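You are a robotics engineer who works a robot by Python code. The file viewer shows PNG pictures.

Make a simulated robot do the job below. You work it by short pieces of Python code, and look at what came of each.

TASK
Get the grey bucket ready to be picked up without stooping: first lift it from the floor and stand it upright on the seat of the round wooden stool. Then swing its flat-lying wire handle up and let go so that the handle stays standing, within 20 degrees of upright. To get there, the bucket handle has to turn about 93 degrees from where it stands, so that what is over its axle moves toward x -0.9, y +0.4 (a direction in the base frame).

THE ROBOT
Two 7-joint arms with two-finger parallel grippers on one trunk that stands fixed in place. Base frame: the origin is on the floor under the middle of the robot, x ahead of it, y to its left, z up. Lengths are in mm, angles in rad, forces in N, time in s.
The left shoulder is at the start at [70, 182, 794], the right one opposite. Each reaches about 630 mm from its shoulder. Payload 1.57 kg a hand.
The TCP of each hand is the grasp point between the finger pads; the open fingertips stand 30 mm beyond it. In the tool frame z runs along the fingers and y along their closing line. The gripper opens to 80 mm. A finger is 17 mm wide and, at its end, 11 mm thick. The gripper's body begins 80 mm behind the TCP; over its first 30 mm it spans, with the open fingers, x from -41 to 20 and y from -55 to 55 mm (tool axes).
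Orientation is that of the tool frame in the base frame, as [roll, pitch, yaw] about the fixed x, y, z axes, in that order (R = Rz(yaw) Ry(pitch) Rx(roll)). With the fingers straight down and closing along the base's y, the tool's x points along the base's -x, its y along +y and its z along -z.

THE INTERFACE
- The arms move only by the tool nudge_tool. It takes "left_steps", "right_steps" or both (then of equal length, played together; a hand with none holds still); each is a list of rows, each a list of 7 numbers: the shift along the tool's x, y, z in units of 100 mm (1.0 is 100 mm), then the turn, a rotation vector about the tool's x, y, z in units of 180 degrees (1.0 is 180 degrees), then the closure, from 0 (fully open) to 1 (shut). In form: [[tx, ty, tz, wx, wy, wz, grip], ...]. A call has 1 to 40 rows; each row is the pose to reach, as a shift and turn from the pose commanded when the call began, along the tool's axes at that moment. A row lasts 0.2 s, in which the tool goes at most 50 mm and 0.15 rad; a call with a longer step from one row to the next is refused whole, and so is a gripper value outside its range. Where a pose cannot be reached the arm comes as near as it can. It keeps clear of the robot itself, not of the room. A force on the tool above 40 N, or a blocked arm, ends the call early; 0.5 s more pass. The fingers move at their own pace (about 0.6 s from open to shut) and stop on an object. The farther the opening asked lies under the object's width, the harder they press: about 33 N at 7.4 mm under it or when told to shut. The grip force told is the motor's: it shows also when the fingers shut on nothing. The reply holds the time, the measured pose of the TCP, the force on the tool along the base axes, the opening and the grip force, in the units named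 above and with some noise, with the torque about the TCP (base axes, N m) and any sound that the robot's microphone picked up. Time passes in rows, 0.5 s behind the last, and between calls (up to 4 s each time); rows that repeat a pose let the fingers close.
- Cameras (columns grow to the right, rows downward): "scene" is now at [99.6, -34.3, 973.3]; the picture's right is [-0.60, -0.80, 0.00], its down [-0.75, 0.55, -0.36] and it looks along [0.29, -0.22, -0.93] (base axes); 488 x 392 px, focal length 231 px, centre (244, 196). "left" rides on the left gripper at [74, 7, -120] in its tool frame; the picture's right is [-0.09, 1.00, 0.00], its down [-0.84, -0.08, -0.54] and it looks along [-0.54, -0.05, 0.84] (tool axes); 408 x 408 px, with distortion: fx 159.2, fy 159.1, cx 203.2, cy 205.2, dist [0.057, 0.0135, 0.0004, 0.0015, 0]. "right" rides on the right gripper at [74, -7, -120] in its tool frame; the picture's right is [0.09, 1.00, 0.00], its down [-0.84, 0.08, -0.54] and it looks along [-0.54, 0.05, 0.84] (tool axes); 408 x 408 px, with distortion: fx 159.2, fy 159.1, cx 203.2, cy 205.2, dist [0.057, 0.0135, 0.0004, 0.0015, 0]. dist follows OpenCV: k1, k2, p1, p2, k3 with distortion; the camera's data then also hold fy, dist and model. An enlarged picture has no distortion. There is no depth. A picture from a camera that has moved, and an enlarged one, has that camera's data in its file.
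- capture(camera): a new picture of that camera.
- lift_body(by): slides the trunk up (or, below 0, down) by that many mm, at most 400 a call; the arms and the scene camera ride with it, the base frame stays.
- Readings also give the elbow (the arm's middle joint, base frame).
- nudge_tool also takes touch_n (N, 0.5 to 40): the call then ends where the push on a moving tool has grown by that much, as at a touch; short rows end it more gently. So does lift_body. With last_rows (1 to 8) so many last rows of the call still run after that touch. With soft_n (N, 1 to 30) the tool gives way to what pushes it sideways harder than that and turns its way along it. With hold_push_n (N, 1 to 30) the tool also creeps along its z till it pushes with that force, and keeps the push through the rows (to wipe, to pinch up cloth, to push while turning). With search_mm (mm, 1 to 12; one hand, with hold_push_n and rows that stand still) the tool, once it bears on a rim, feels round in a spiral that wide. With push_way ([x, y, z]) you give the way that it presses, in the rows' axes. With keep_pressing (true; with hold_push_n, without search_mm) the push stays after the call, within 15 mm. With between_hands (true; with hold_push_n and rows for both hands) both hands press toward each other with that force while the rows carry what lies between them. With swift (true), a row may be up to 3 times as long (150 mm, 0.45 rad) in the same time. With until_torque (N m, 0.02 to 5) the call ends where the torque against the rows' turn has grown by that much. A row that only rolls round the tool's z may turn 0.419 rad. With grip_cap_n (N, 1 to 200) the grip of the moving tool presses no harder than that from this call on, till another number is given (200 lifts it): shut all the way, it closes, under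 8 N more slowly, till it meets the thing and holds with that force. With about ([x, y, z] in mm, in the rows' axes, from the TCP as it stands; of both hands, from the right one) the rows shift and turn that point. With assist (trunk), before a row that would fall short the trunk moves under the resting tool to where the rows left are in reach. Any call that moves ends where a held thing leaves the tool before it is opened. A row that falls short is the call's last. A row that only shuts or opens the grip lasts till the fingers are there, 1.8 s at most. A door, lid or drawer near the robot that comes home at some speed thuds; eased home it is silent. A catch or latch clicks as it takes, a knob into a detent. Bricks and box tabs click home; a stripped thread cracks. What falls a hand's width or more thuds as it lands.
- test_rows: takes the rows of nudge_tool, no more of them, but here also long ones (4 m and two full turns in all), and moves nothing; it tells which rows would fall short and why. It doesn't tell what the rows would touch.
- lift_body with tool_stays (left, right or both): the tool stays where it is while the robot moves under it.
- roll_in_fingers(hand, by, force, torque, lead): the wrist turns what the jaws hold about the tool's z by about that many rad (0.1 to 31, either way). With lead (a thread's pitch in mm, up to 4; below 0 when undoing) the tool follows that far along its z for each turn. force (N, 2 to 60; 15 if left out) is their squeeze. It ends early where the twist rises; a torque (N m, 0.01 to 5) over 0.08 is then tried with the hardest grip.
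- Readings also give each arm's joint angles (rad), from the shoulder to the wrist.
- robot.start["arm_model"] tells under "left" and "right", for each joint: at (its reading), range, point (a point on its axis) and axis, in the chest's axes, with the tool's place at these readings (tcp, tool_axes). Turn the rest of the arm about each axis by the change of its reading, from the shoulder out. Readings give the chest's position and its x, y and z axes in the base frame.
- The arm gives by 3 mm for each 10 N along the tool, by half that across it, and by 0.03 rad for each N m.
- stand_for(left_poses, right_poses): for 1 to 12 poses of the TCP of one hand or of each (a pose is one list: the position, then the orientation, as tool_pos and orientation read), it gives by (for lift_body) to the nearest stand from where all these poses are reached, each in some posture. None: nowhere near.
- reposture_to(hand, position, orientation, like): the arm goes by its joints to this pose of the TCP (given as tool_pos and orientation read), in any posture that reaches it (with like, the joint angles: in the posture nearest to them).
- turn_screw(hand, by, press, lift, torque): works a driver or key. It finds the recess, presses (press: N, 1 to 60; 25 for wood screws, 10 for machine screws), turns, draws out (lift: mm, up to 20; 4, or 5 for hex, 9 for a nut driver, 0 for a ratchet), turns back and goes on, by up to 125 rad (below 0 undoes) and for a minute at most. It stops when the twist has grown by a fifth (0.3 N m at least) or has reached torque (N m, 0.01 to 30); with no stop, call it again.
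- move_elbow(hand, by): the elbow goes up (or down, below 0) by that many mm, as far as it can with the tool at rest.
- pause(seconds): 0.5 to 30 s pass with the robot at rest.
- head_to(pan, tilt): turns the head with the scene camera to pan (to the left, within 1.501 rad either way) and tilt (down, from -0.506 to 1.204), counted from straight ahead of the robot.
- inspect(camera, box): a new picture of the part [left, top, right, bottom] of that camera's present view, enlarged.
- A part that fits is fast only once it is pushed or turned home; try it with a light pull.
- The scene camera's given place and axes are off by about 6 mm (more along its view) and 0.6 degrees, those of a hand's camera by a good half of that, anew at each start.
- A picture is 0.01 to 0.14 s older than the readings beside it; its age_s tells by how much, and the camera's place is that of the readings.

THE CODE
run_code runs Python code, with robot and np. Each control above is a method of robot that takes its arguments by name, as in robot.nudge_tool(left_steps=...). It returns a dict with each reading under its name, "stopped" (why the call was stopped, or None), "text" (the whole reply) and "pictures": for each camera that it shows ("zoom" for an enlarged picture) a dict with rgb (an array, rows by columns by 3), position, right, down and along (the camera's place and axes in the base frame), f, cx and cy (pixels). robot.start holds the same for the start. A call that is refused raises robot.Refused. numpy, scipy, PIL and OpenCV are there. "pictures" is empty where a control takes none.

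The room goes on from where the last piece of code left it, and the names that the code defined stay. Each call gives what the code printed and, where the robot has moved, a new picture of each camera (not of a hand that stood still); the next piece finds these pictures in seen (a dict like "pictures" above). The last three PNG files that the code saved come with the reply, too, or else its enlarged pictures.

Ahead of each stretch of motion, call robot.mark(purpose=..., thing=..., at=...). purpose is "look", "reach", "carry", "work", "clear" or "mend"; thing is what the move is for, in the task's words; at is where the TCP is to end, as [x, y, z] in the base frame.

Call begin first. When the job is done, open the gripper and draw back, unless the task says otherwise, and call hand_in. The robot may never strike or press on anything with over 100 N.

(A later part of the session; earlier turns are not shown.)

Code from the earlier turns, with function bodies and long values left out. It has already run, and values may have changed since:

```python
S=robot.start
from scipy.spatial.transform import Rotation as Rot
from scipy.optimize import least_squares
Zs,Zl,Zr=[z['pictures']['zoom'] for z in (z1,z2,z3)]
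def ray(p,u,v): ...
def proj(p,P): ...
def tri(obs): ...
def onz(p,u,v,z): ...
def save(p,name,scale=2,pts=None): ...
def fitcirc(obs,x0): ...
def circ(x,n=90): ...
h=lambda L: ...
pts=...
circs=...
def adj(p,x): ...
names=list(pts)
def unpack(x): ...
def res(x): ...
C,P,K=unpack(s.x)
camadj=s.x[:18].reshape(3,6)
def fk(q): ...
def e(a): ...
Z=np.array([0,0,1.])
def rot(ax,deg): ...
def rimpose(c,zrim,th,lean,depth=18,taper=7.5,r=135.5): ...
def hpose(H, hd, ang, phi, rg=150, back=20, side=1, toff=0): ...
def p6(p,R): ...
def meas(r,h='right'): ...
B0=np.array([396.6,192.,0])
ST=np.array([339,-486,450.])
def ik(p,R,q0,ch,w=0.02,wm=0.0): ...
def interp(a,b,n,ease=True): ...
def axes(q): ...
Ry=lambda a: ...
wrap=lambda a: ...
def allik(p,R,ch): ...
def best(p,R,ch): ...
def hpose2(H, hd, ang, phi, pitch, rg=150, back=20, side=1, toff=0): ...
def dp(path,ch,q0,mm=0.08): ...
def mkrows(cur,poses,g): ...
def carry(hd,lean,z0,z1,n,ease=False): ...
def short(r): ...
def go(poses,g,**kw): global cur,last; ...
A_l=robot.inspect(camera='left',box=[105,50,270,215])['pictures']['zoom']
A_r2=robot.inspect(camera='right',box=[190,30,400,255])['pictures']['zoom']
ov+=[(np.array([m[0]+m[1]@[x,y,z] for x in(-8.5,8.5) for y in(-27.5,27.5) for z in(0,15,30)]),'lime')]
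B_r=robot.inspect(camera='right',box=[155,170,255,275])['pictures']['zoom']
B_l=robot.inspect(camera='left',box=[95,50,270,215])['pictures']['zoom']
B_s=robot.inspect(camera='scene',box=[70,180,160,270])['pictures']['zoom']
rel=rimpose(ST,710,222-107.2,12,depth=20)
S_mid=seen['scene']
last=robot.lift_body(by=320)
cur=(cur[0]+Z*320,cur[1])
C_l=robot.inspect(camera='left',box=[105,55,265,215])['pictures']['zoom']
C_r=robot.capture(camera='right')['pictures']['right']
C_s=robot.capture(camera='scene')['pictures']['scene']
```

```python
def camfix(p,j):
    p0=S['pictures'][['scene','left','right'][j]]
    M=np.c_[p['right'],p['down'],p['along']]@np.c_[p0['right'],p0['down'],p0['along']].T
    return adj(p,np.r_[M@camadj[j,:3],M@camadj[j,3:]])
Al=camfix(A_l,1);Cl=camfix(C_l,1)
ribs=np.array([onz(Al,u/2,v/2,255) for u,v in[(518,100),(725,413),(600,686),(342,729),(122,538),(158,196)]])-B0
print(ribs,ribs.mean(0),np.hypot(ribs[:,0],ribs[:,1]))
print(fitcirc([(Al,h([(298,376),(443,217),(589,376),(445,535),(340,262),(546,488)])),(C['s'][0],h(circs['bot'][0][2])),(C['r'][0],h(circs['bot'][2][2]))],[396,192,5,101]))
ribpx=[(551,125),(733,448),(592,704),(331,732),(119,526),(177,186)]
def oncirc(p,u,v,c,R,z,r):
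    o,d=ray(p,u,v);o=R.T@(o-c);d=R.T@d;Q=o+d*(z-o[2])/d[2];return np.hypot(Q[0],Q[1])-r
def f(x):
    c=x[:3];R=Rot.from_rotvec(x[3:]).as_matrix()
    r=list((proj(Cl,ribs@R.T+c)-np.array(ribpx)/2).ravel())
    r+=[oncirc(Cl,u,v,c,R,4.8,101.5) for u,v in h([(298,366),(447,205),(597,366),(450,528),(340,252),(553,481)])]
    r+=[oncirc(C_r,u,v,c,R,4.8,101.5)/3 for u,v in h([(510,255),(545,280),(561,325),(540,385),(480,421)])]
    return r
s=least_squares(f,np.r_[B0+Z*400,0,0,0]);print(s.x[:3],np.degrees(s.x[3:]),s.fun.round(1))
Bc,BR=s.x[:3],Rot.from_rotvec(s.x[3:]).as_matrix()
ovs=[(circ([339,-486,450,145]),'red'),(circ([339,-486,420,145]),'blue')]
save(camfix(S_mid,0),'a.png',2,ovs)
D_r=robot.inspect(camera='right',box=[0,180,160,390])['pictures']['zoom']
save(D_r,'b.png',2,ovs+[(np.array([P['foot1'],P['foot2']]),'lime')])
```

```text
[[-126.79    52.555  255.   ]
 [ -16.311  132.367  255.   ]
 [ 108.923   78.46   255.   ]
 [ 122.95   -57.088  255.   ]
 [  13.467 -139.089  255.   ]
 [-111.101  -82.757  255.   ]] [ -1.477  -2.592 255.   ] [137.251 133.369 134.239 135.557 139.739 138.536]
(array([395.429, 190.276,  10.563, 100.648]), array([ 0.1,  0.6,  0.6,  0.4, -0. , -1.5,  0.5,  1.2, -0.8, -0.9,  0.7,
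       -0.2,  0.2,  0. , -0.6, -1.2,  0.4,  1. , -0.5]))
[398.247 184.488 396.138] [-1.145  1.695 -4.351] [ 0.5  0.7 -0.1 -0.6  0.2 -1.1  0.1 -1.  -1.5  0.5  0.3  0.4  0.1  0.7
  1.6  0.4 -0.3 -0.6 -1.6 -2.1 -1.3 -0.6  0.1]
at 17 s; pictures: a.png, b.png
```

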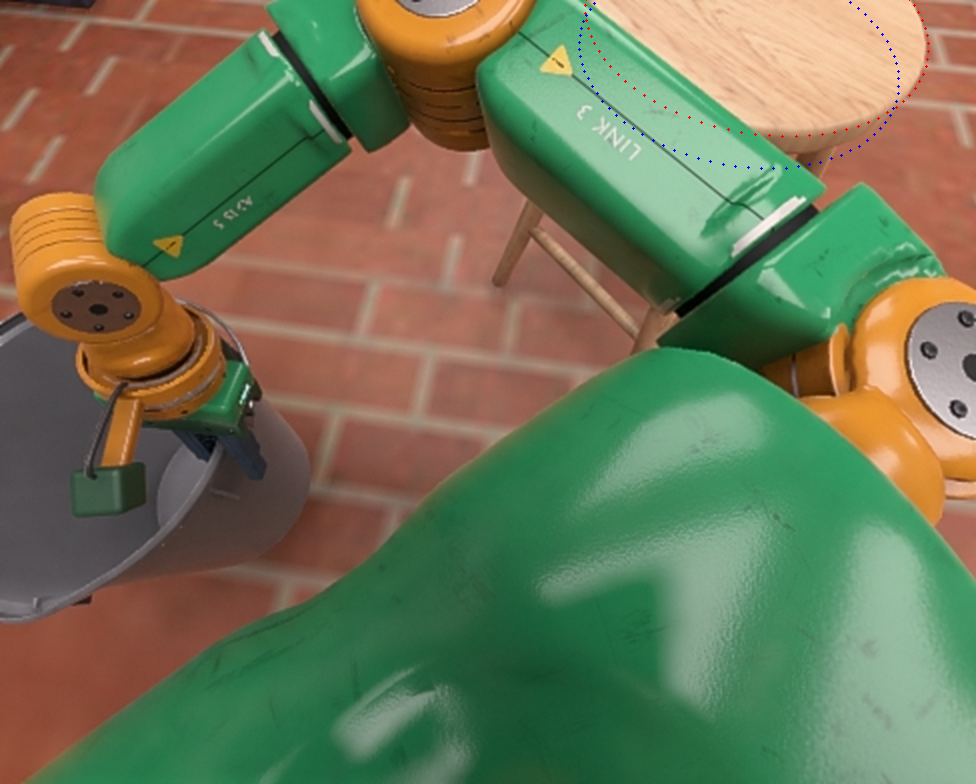

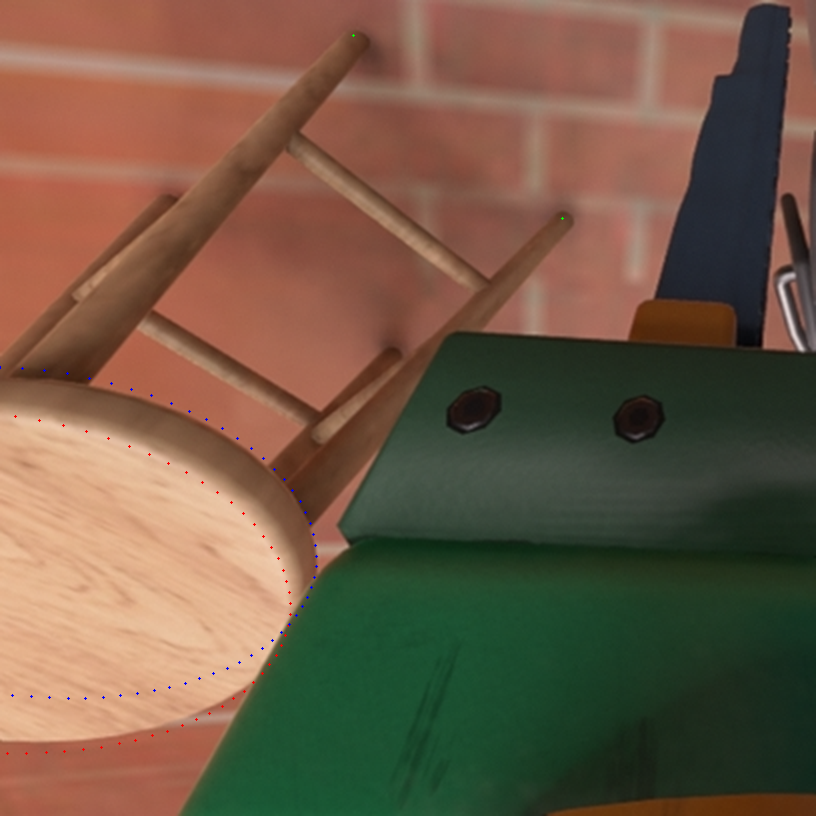

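```python
TB=(BR.T@(cur[0]-Bc),BR.T@cur[1])
def toolfor(c,R):return c+R@TB[0],R@TB[1]
sm=lambda s:(lambda t:t*t*(3-2*t))(np.clip(s,0,1))
sh=np.array([70,-182,0.]);Rf=rot(Z,-114.2)
a0=np.degrees(np.arctan2(*(Bc-sh)[1::-1]));a1=np.degrees(np.arctan2(*(ST-sh)[1::-1]))
r0=np.hypot(*(Bc-sh)[:2]);r1=np.hypot(*(ST-sh)[:2])
path=[];N=28
for i in range(1,N+1):
    t=i/N;s_=sm(t)
    c=sh+e(a0+(a1-a0)*s_)*(r0+(r1-r0)*s_-15*np.sin(np.pi*s_))
    c[2]=Bc[2]+(495-Bc[2])*sm(t/0.5)-20*sm((t-.75)/.25)
    R=rot(Z,-114.2*s_)@Rot.from_rotvec(Rot.from_matrix(BR).as_rotvec()*(1-s_)).as_matrix()
    path.append(toolfor(c,R))
rel=toolfor(np.r_[ST[:2],452],Rf);H=np.r_[ST[:2],452+249]
up=(rel[0]-rel[1][:,2]*80,rel[1]);hp=hpose2(H,222,-3,50,5,back=70)
tail=[rel,up]+interp(up,hp,8,False)+[hpose2(H,222,-3+93*s_,50,5+70*s_) for s_ in np.linspace(0,1,5)]+[hpose2(H,222,90,50,75,back=90)]
tt=robot.test_rows(right_steps=mkrows(cur,path[1::2]+tail,1))['text'];print(tt)
if 'every' in tt:
    robot.mark(purpose='carry',thing='grey bucket',at=list(map(float,rel[0])))
    go(path,1)
```

```text
every row is in reach
{'stopped': None, 't': 24.1, 'right_tool_pos': [278.8, -362.9, 713.5], 'right_orientation': [2.978, -0.192, 0.547], 'right_force': [-0.1, -0.1, -3.1], 'right_wrist_torque': [0.59, 0.21, 0.02], 'right_grip_width': 15.7, 'right_grasp_force': 33.1, 'right_joint angles': [2.426, 1.857, -1.986, 2.164, -1.653, 1.813, -0.208], 'right_elbow': [46.1, -396.1, 825.6], "right joints allow a turn about the tool's z of": [3.142, -2.793], 'chest position': [1.2, -1.1, 863.9]}
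["right joints allow a turn about the tool's z of: [3.142, -2.793]"]
off [-1.295 -0.396 -0.937] [0.104 0.334 0.256]
at 24 s; pictures: scene, right
```

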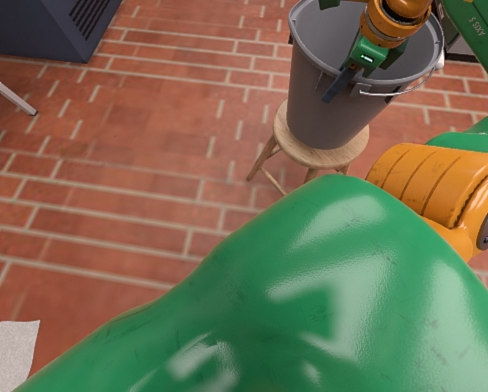

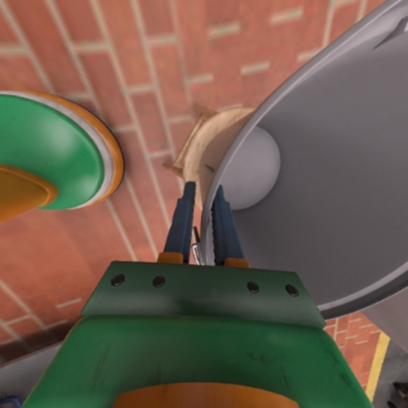

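```python
ovs=[(circ([339,-486,452,145]),'red'),(circ([339,-486,475,104]),'lime'),(circ([339,-486,475+259,140]),'yellow')]
E_s=camfix(robot.inspect(camera='scene',box=[255,0,460,180])['pictures']['zoom'],0)
E_r=robot.inspect(camera='right',box=[160,90,300,230])['pictures']['zoom']
save(E_s,'a.png',2,ovs);save(E_r,'b.png',2,ovs)
print(onz(seen['right'],40,335,0),onz(seen['right'],70,322,0),onz(seen['right'],0,350,0))
```

```text
[-1102.917  -257.999     0.   ] [-976.5   -359.273    0.   ] [-1230.659  -131.093     0.   ]
at 24 s; pictures: a.png, b.png
```

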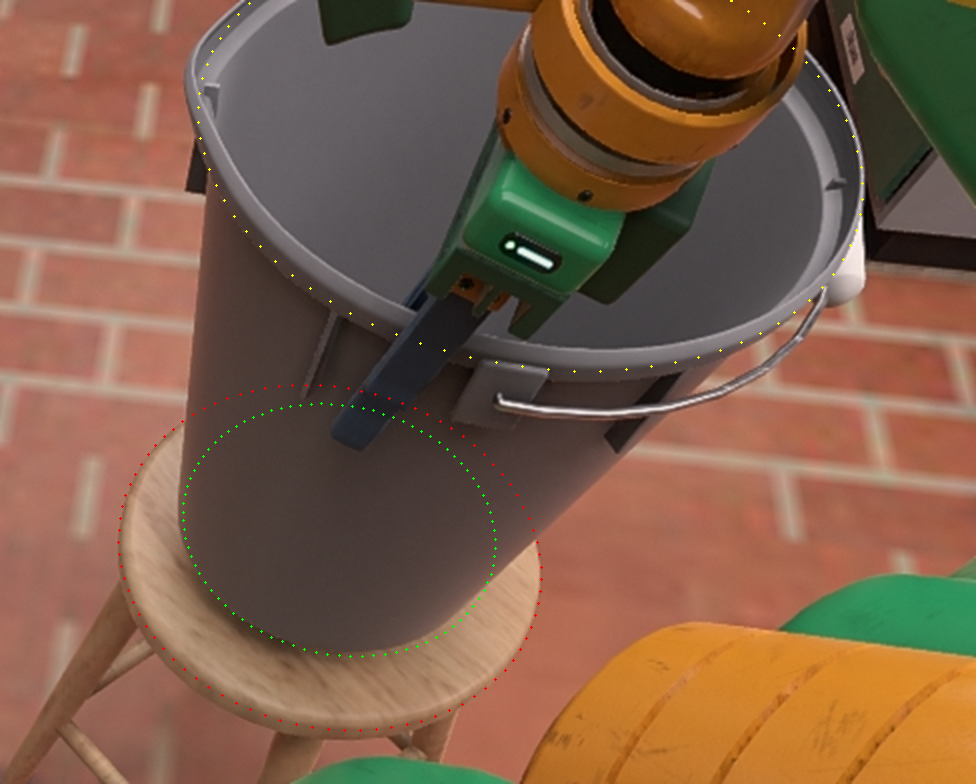

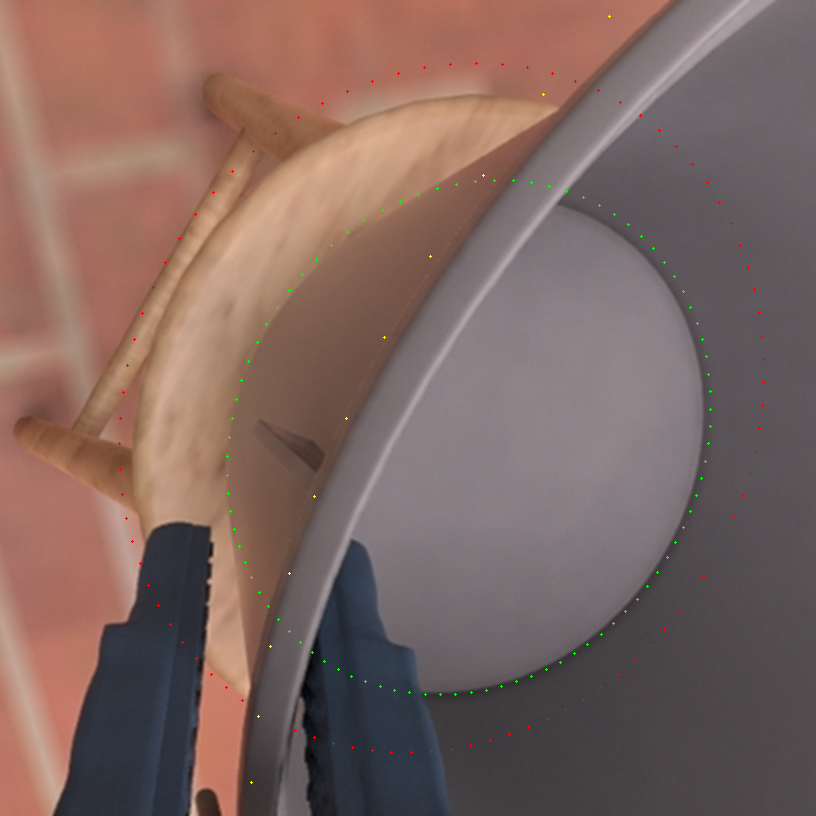

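```python
pp=np.array([onz(E_r,u/2,v/2,447) for u,v in[(555,107),(480,95),(400,105),(300,150),(220,225),(160,330),(133,440),(143,530),(210,662),(245,692)]])
fs=least_squares(lambda x:np.hypot(pp[:,0]-x[0],pp[:,1]-x[1])-x[2],[339,-486,140]);print(fs.x,fs.fun.round(1))
dxy=np.r_[np.clip((fs.x[:2]-ST[:2])*0.7,-7,7),0];print(dxy)
hover=cur;hover_m=meas(last)
robot.mark(purpose='carry',thing='grey bucket',at=list(map(float,rel[0]+dxy)))
path=[(cur[0]+dxy*min(1,i/3)-Z*zz,cur[1]) for i,zz in enumerate([4,8,12,15,18,20,22,24,26,28,30,32,34,36,38,40],1)]
go(path,1,touch_n=3);
print(meas(last)[0]-hover_m[0])
```

```text
[ 335.888 -490.615  140.291] [ 0.   0.1  0.   0.1 -0.4 -0.6  0.9 -0.   0.3 -0.5]
[-2.178 -3.231  0.   ]
{'stopped': "stopped in row 11 (right hand): the force on the tool changed by as much as was asked; the commanded pose now lies on the row's line, as far along as the tool got", 't': 26.8, 'right_tool_pos': [276.4, -367.0, 688.1], 'right_orientation': [2.976, -0.191, 0.544], 'right_force': [-0.3, 0.1, -4.8], 'right_wrist_torque': [0.5, 0.19, 0.02], 'right_grip_width': 15.6, 'right_grasp_force': 33.2, 'right_joint angles': [2.3, 1.906, -1.981, 2.183, -1.714, 1.709, -0.237], 'right_elbow': [35.1, -395.2, 823.2], "right joints allow a turn about the tool's z of": [3.142, -2.618], 'chest position': [3.3, -1.2, 864.1]}
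["right joints allow a turn about the tool's z of: [3.142, -2.618]", "stopped in row 11 (right hand): the force on the tool changed by as much as was asked; the commanded pose now lies on the row's line, as far along as the tool got"]
off [-1.516 -1.265 13.663] [-0.021  0.325  0.062]
[ -2.4  -4.1 -25.4]
at 27 s; pictures: scene, right
```

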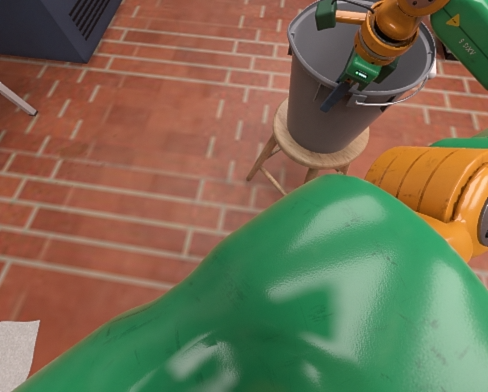

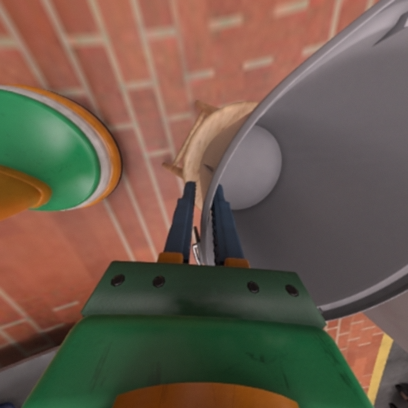

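```python
cur=(np.r_[(hover[0]+dxy)[:2],688.6],hover[1])
tgt=(cur[0]-Z*2,cur[1])
go([(cur[0]-Z*1,cur[1]),tgt,tgt],1);
```

```text
{'stopped': None, 't': 27.9, 'right_tool_pos': [275.9, -367.4, 688.0], 'right_orientation': [2.972, -0.193, 0.545], 'right_force': [0.2, 0.4, -0.9], 'right_wrist_torque': [0.35, 0.41, 0.0], 'right_grip_width': 15.6, 'right_grasp_force': 33.4, 'right_joint angles': [2.297, 1.913, -1.981, 2.192, -1.719, 1.707, -0.237], 'right_elbow': [36.5, -393.9, 819.7], "right joints allow a turn about the tool's z of": [3.142, -2.618], 'chest position': [3.0, -0.8, 864.2]}
["right joints allow a turn about the tool's z of: [3.142, -2.618]"]
off [-2.016 -1.665  1.4  ] [-0.155  0.11   0.075]
at 28 s; pictures: scene
```

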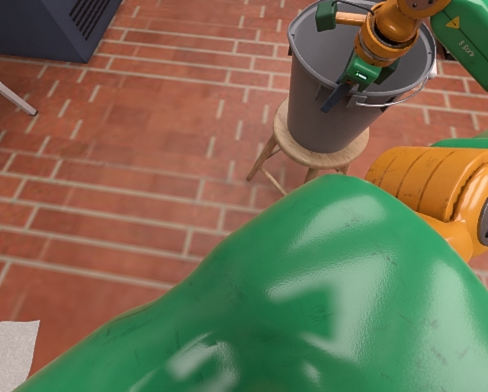

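```python
up=(cur[0]-cur[1][:,2]*80,cur[1])
robot.mark(purpose='clear',thing='grey bucket',at=list(map(float,up[0])))
path=[cur,cur]+interp(cur,up,5)
go(path,[.7,.4]+[.4]*5);
F_r=robot.capture(camera='right')['pictures']['right']
F_s=camfix(robot.inspect(camera='scene',box=[255,0,460,180])['pictures']['zoom'],0)
B1=np.array([336,-490,450.])
ovs=[(circ([336,-490,450,140]),'red'),(circ([336,-490,455,101.5]),'lime'),(circ([336,-490,450+261,140]),'yellow'),(ribs@Rf.T+B1,'cyan'),((np.array([P[n] for n in('pivR','gA','gB')])-B0)@Rf.T+B1,'magenta')]
save(F_r,'a.png',3,ovs);save(F_s,'b.png',2,ovs)
```

```text
{'stopped': None, 't': 30.1, 'right_tool_pos': [258.0, -362.8, 764.3], 'right_orientation': [2.976, -0.197, 0.542], 'right_force': [0.1, 0.1, -0.3], 'right_wrist_torque': [0.01, 0.04, 0.03], 'right_grip_width': 47.7, 'right_grasp_force': 0.1, 'right_joint angles': [2.229, 1.812, -1.569, 2.149, -1.471, 1.965, -0.185], 'right_elbow': [45.7, -400.0, 848.4], "right joints allow a turn about the tool's z of": [3.142, -2.793], 'chest position': [1.2, -0.2, 867.2]}
["right joints allow a turn about the tool's z of: [3.142, -2.793]"]
off [ 0.161 -0.588  0.341] [ 0.156  0.031 -0.053]
at 30 s; pictures: scene, right, a.png, b.png
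```

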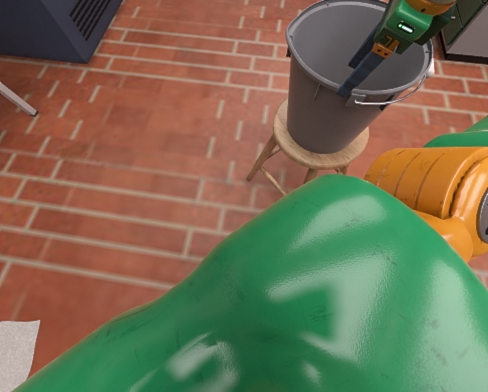

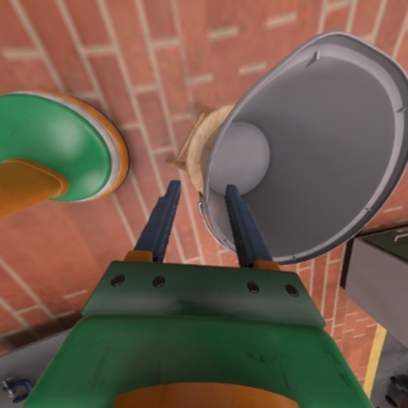

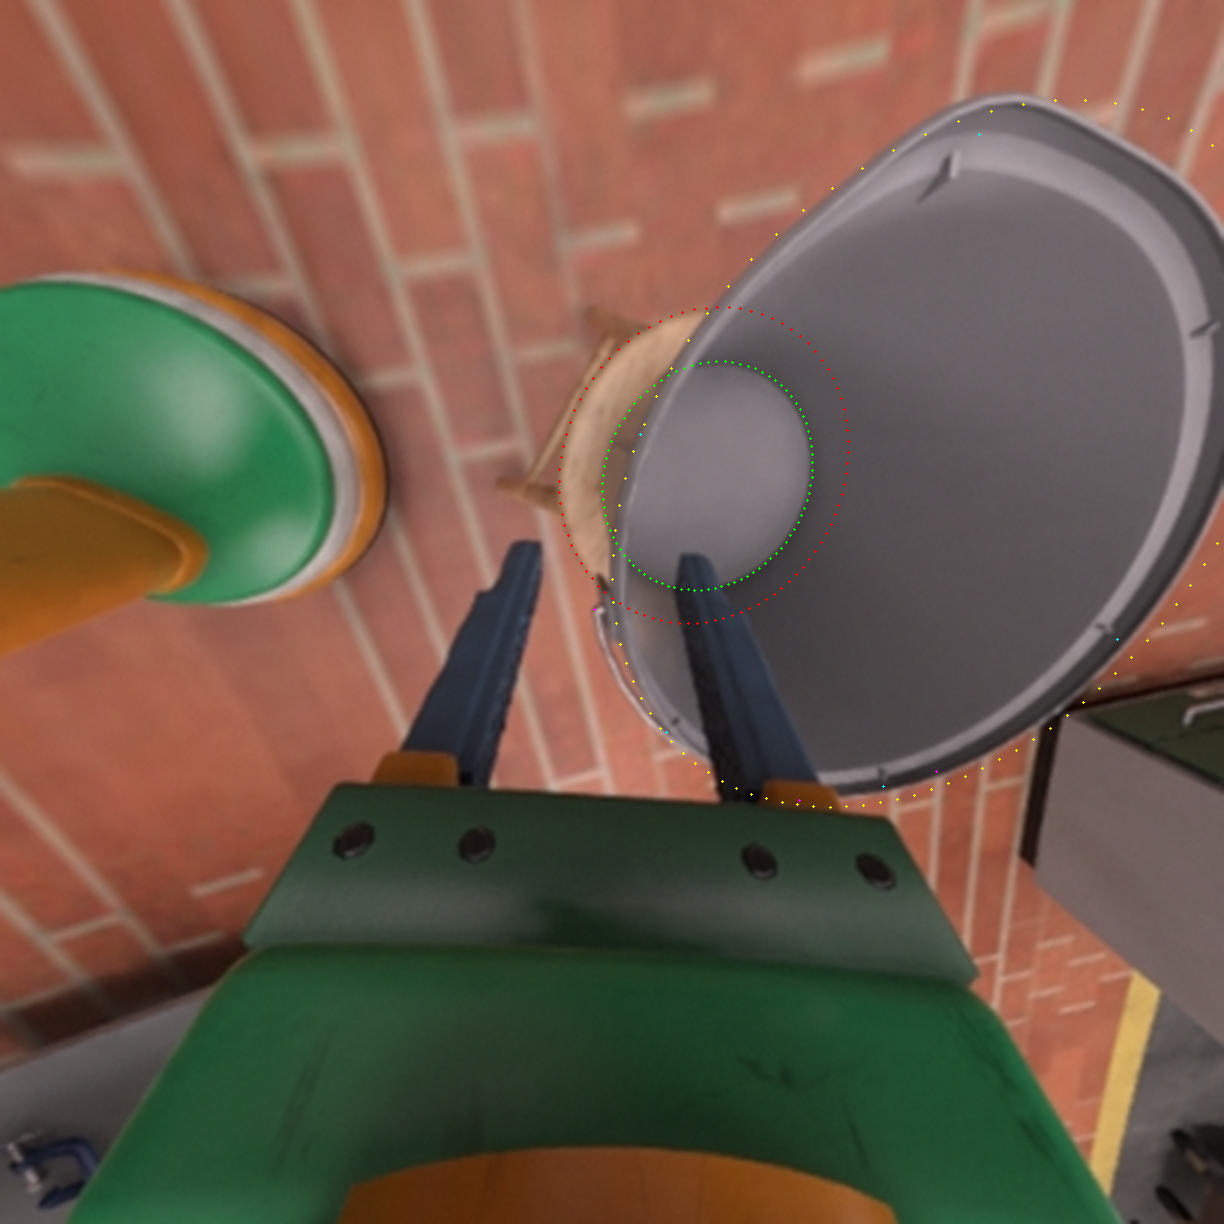

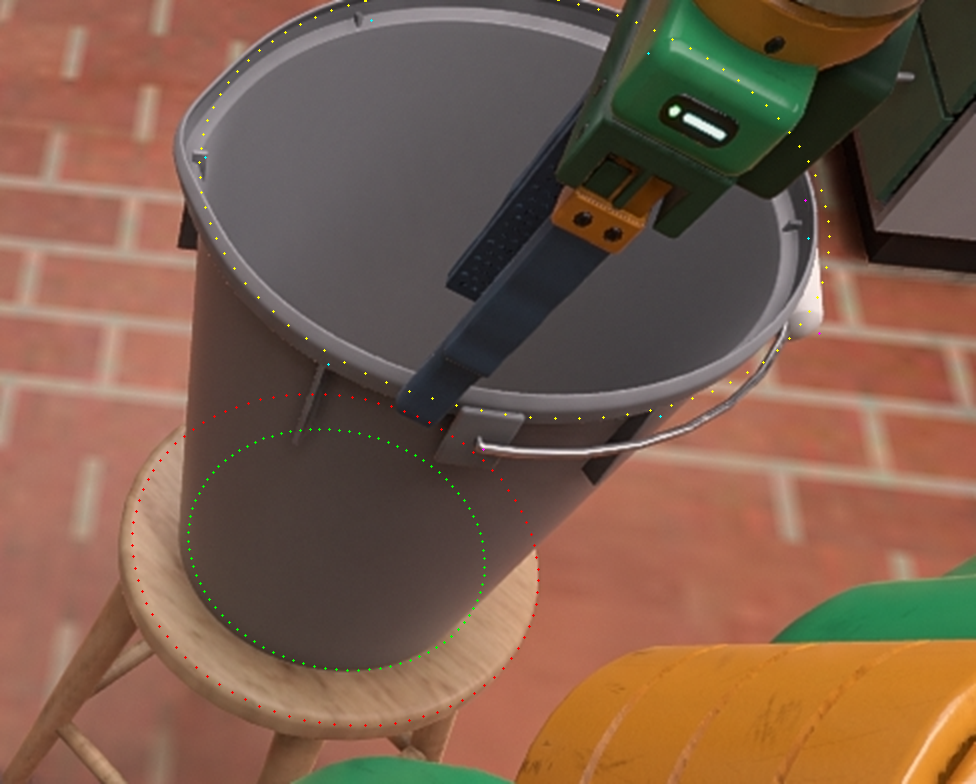

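```python
F_r1=robot.inspect(camera='right',box=[180,130,310,275])['pictures']['zoom']
F_r2=robot.inspect(camera='right',box=[270,25,408,270])['pictures']['zoom']
save(A_r2,'a.png',3);save(F_r1,'b.png',2);save(F_r2,'c.png',3)
```

```text
at 30 s; pictures: a.png, b.png, c.png
```

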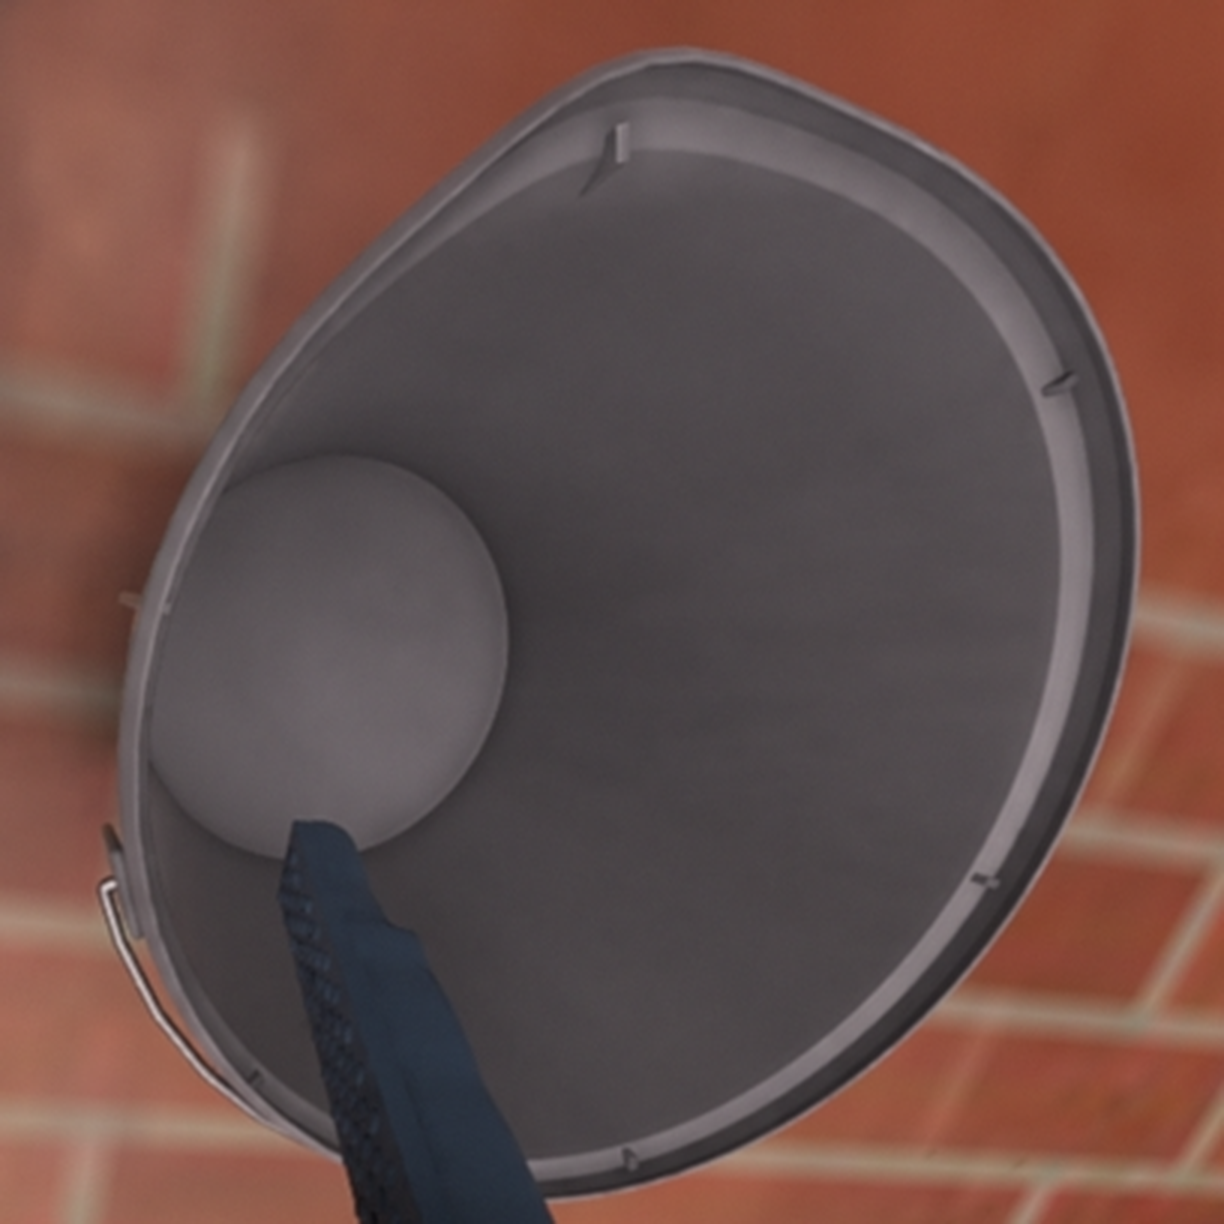

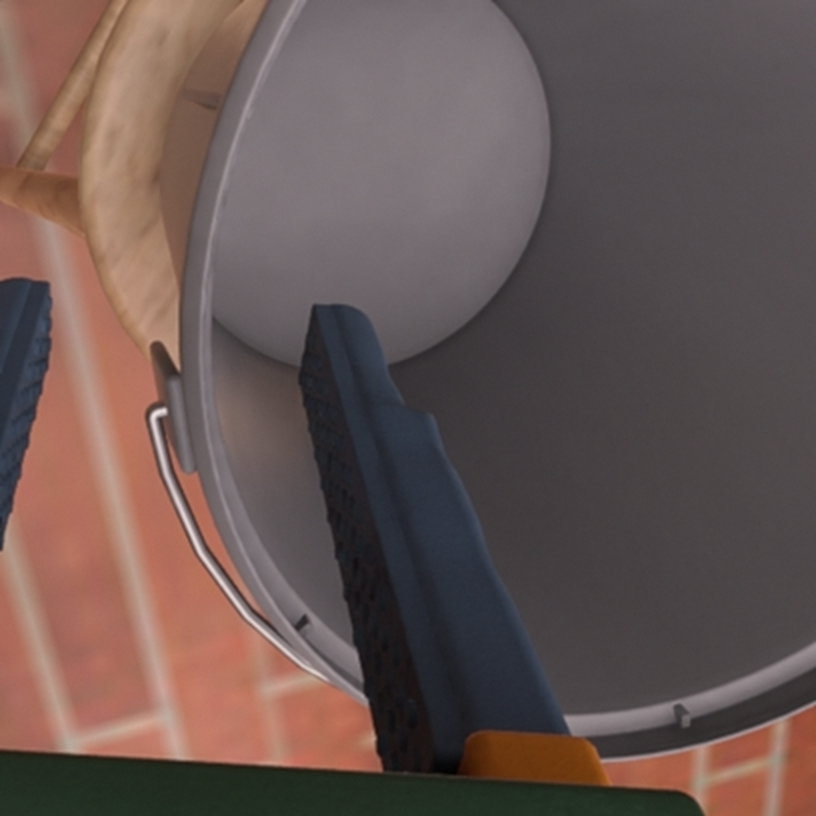

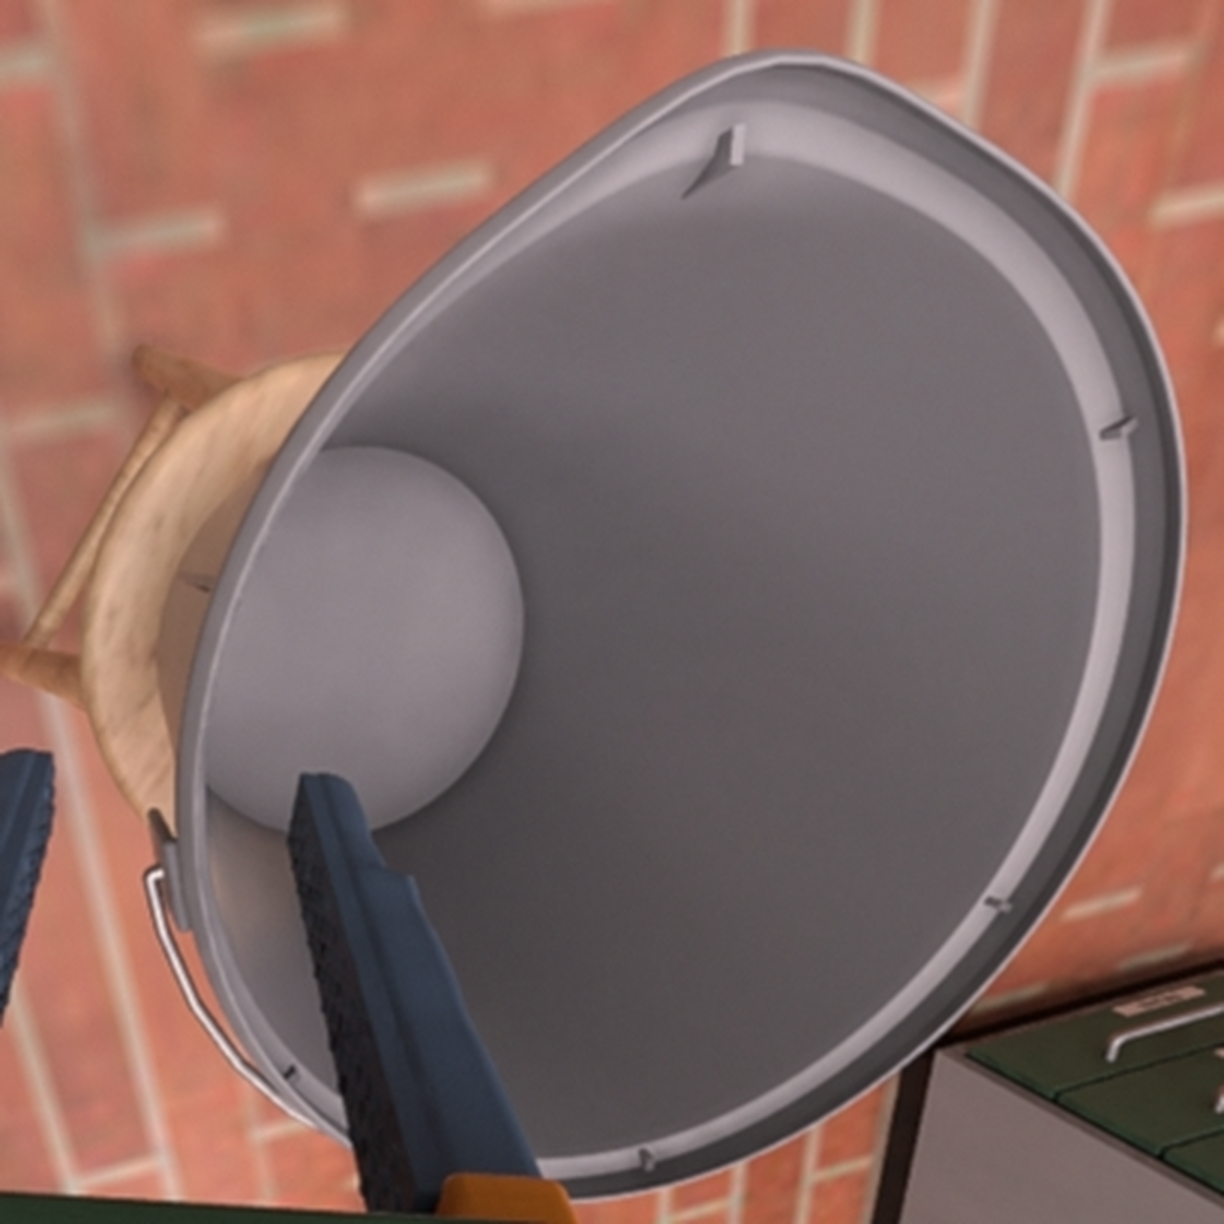

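```python
F_s0=robot.inspect(camera='scene',box=[255,0,460,180])['pictures']['zoom']
views=[
(Zs,0,0,2,{n:(u,v) for n in names[:8] for c,i,u,v in pts[n] if c=='s'},circs['bot'][0][2]),
(Zl,1,0,2,{**{n:(u,v) for n in names[:8] for c,i,u,v in pts[n] if c=='l'},'pivL':(660,542)},circs['bot'][1][2]),
(Zr,2,0,2,{n:(u,v) for n in names[:8] for c,i,u,v in pts[n] if c=='r'},circs['bot'][2][2]),
(A_l,1,0,2,dict(zip(['rib%d'%i for i in range(6)],[(518,100),(727,413),(600,686),(342,731),(121,538),(158,196)])),[(298,376),(443,217),(589,376),(445,535)]),
(A_r2,2,0,3,dict(rib0=(622,143),rib1=(1067,385),rib2=(990,884),rib3=(629,1166),rib4=(252,1082),pivR=(105,886)),[(340,455),(460,512),(508,640),(465,780),(200,822)]),
(F_r2,2,1,3,dict(rib0=(738,145),rib1=(1126,428),rib2=(1004,907),rib3=(646,1164),rib4=(288,1079),pivR=(152,876)),[(360,447),(470,497),(524,620),(480,760),(250,823)]),
(F_s0,0,1,2,dict(rib0=(200,155),rib1=(358,15),rib3=(795,222),pivR=(480,445),gA=(803,322)),[])]
def cadj(p,x):
    M=np.c_[p['right'],p['down'],p['along']];return adj(p,np.r_[M@x[:3],M@x[3:]])
def model(g):
    rr,rz,pr,pz,gu,gz,gl,br,bz=g
    d={'rib%d'%i:e(180-60*i)*rr+Z*rz for i in range(6)}
    d.update(pivR=np.array([0,-pr,pz]),pivL=np.array([0,pr,pz]),gA=np.array([gu,-gl,gz]),gB=np.array([gu,gl,gz]));return d
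def solve():
    def f(x):
        ca=x[:18].reshape(3,6);g=x[18:27];po=[np.r_[x[27:29],0,x[29]],x[30:34]];md=model(g);nv=x[34:].reshape(-1,6)
        r=list((ca/np.array([[5,5,9,.009,.009,.009],[3,3,4,.005,.005,.005],[3,3,4,.005,.005,.005]])).ravel())+list((nv/[.8,.8,.8,.002,.002,.002]).ravel())+[(po[1][2]-448.5)/1.5,(g[8]-4)/2]
        for k,(p,c,j,sc,ob,bo) in enumerate(views):
            q=cadj(p,ca[c]+nv[k]);R=rot(Z,po[j][3])
            for n,uv in ob.items():r+=list((proj(q,R@md[n]+po[j][:3])[0]-(np.array(uv)/sc-.5))/(1.5 if n[0]=='g' else .9))
            for u,v in bo:r.append(oncirc(q,u/sc-.5,v/sc-.5,po[j][:3],R,g[8],g[7])/1.5)
        return r
    x0=np.r_[np.zeros(18),135,252,147,248,146,242,43,101,4,396,191,-23.8,336,-488,448.5,222,np.zeros(6*len(views))]
    s=least_squares(f,x0,loss='soft_l1',x_scale='jac');x=s.x
    print(s.cost,len(s.fun),np.abs(s.fun).max());print(x[:18].reshape(3,6));print('geom',x[18:27]);print(x[27:34]);print('sd',np.sqrt(np.diag(np.linalg.inv(s.jac.T@s.jac)))[18:34])
    return x
X=solve()
```

```text
25.7474019677013 191 2.0339652767283933
[[-1.618  0.982 18.306 -0.002 -0.01  -0.001]
 [ 0.771 -0.695  7.106  0.006 -0.008 -0.001]
 [ 0.521 -0.339 -4.053  0.003 -0.003 -0.   ]]
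geom [135.225 251.795 145.329 244.449 146.152 237.626  42.518 100.978   4.615]
[ 395.748  188.83   -23.962  336.599 -489.577  448.578  223.26 ]
sd [0.467 2.374 0.619 2.683 0.925 2.752 0.758 0.545 1.991 1.614 1.624 0.197
 1.688 1.715 1.014 0.236]
at 30 s; pictures: 128_zoom.png
```

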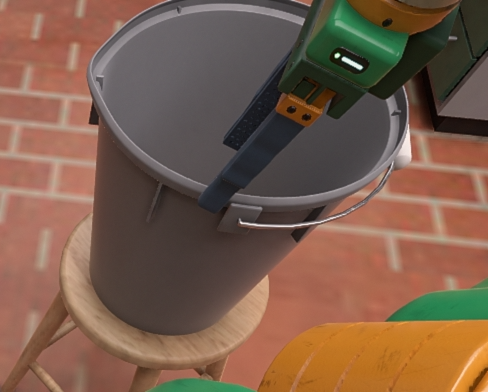

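```python
H=np.array([336.6,-489.6,693.]);HD=223.3;PHI=48
handpts=np.array([[x,y,z] for x in(-9,9) for y in(-38,-20,20,38) for z in(30,0,-40)]+[[x,y,z] for x in(-41,20) for y in(-55,0,55) for z in(-80,-110)]+[[x,y,z] for x in(55,95) for y in(-30,20) for z in(-100,-145)],float)
def clear(p,R):
    W=handpts@R.T+p;dr=np.hypot(W[:,0]-H[0],W[:,1]-H[1])-152;dz=W[:,2]-712
    return np.where((dr>0)&(dz>0),np.hypot(dr,dz),np.maximum(dr,dz)).min()
hp=hpose2(H,HD,-2.7,PHI,0,rg=148,back=65,toff=18)
N=18;path=interp(cur,hp,N)
path=[(p+(e(175)*45+Z*12)*np.sin(np.pi*sm((i+1)/N)),R) for i,(p,R) in enumerate(path)]
print([round(clear(*x)) for x in path],hp[0],hp[0]-hp[1][:,2]*210)
tail=[hpose2(H,HD,-2.7+93*s_,PHI,75*s_,rg=148,back=28 if s_==0 else 15,toff=18) for s_ in np.linspace(0,1,7)]+[hpose2(H,HD,90,PHI,75,back=90,toff=18)]
print(robot.test_rows(right_steps=mkrows(cur,path+tail,.45))['text'])
rw=np.array(mkrows(cur,path,.4));print(np.linalg.norm(np.diff(rw[:,:3],axis=0),axis=1).max()*100,np.linalg.norm(np.diff(rw[:,3:6],axis=0),axis=1).max()*np.pi)
```

```text
[22, 21, 19, 16, 10, 4, -4, 0, -1, 4, 9, 13, 11, 11, 14, 17, 19, 20] [ 151.883 -572.563  686.028] [ -57.411 -555.355  686.028]
right hand would fall short: row 14, 15, 16, 17, 18, 19 (row 14: the arm is stretched; short by 8.0 mm and 0.052 rad; another posture of the arm reaches the last pose; with assist the robot looks for a place from which the rows are in reach)
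21.751961596244115 0.19979354120537202
at 30 s; pictures: scene
```

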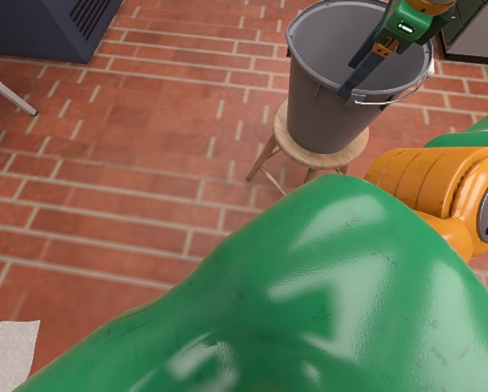

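```python
def trans(PHI,pit,bo,bz,N=22):
    hp=hpose2(H,HD,-2.7,PHI,pit,rg=148,back=62,toff=18);hp=(hp[0]+Z*6,hp[1])
    rv=Rot.from_matrix(hp[1]@cur[1].T).as_rotvec();out=[]
    for i in range(1,N+1):
        t=i/N;s_=0.6*sm(t)+0.4*t
        out.append((cur[0]+(hp[0]-cur[0])*s_+(e(160)*bo+Z*bz)*np.sin(np.pi*s_),Rot.from_rotvec(rv*s_).as_matrix()@cur[1]))
    return out
for PHI,pit,bo,bz in((50,7,45,30),(52,7,45,30),(52,7,60,25),(54,5,50,30)):
    path=trans(PHI,pit,bo,bz)
    tail=[hpose2(H,HD,-2.7+93*s_,PHI,pit+(75-pit)*s_,rg=148,back=28 if s_==0 else 15,toff=18) for s_ in np.linspace(0,1,7)]+[hpose2(H,HD,90,PHI,75,back=90,toff=18)]
    rw=np.array(mkrows(cur,path,.4))
    print(PHI,pit,[round(clear(*x)) for x in path],np.linalg.norm(np.diff(rw[:,3:6],axis=0),axis=1).max()*np.pi,robot.test_rows(right_steps=mkrows(cur,path+tail,.45))['text'])
```

```text
50 7 [23, 24, 24, 24, 24, 22, 20, 17, 14, 11, 10, 11, 8, 11, 9, 12, 13, 14, 13, 12, 12, 14] 0.13765264368202423 every row is in reach
52 7 [23, 24, 24, 24, 24, 22, 20, 18, 14, 11, 10, 11, 8, 11, 9, 11, 12, 13, 12, 11, 11, 13] 0.13883961468349507 every row is in reach
52 7 [23, 24, 23, 23, 21, 19, 17, 14, 15, 17, 16, 17, 20, 19, 19, 19, 19, 16, 13, 12, 12, 13] 0.13883961468349507 every row is in reach
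54 5 [23, 24, 24, 24, 24, 22, 20, 17, 14, 13, 14, 12, 11, 13, 12, 13, 13, 13, 12, 11, 11, 13] 0.1416143938530002 every row is in reach
at 30 s; pictures: scene
```

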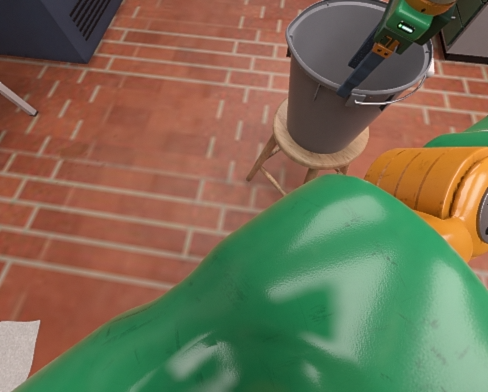

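```python
PHI,PIT=51,7
path=trans(PHI,PIT,60,32);print([round(clear(*x)) for x in path])
robot.mark(purpose='reach',thing='bucket handle',at=list(map(float,hpose2(H,HD,-2.7,PHI,PIT,rg=148,back=26,toff=18)[0])))
go(path,np.linspace(.4,.35,len(path)));
G_r=robot.inspect(camera='right',box=[135,90,275,230])['pictures']['zoom']
G_s=robot.inspect(camera='scene',box=[345,20,488,135])['pictures']['zoom']
md=model(X[18:27]);mp=np.array(list(md.values()))@rot(Z,X[33]).T+X[30:33]
ovs=[(mp,'red'),(circ([H[0],H[1],707,140],180),'yellow')]
save(cadj(G_r,X[12:18]),'a.png',3,ovs);save(cadj(G_s,X[0:6]),'b.png',2,ovs)
```

```text
[23, 25, 25, 25, 25, 24, 22, 20, 20, 22, 21, 20, 20, 21, 19, 20, 19, 18, 15, 13, 13, 14]
{'stopped': None, 't': 34.9, 'right_tool_pos': [152.5, -571.0, 695.4], 'right_orientation': [-1.648, -0.095, -1.703], 'right_force': [-0.4, -0.6, 0.0], 'right_wrist_torque': [0.03, 0.03, 0.02], 'right_grip_width': 50.7, 'right_grasp_force': 0.0, 'right_joint angles': [2.423, 2.414, -1.609, 0.714, -0.887, 1.492, -0.208], 'right_elbow': [-29.4, -346.3, 752.6], "right joints allow a turn about the tool's z of": [3.491, -2.793], 'chest position': [1.3, -1.1, 863.5]}
["right joints allow a turn about the tool's z of: [3.491, -2.793]"]
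off [-2.935 -1.618 -1.383] [-0.008  0.006 -0.085]
at 35 s; pictures: scene, right, a.png, b.png
```

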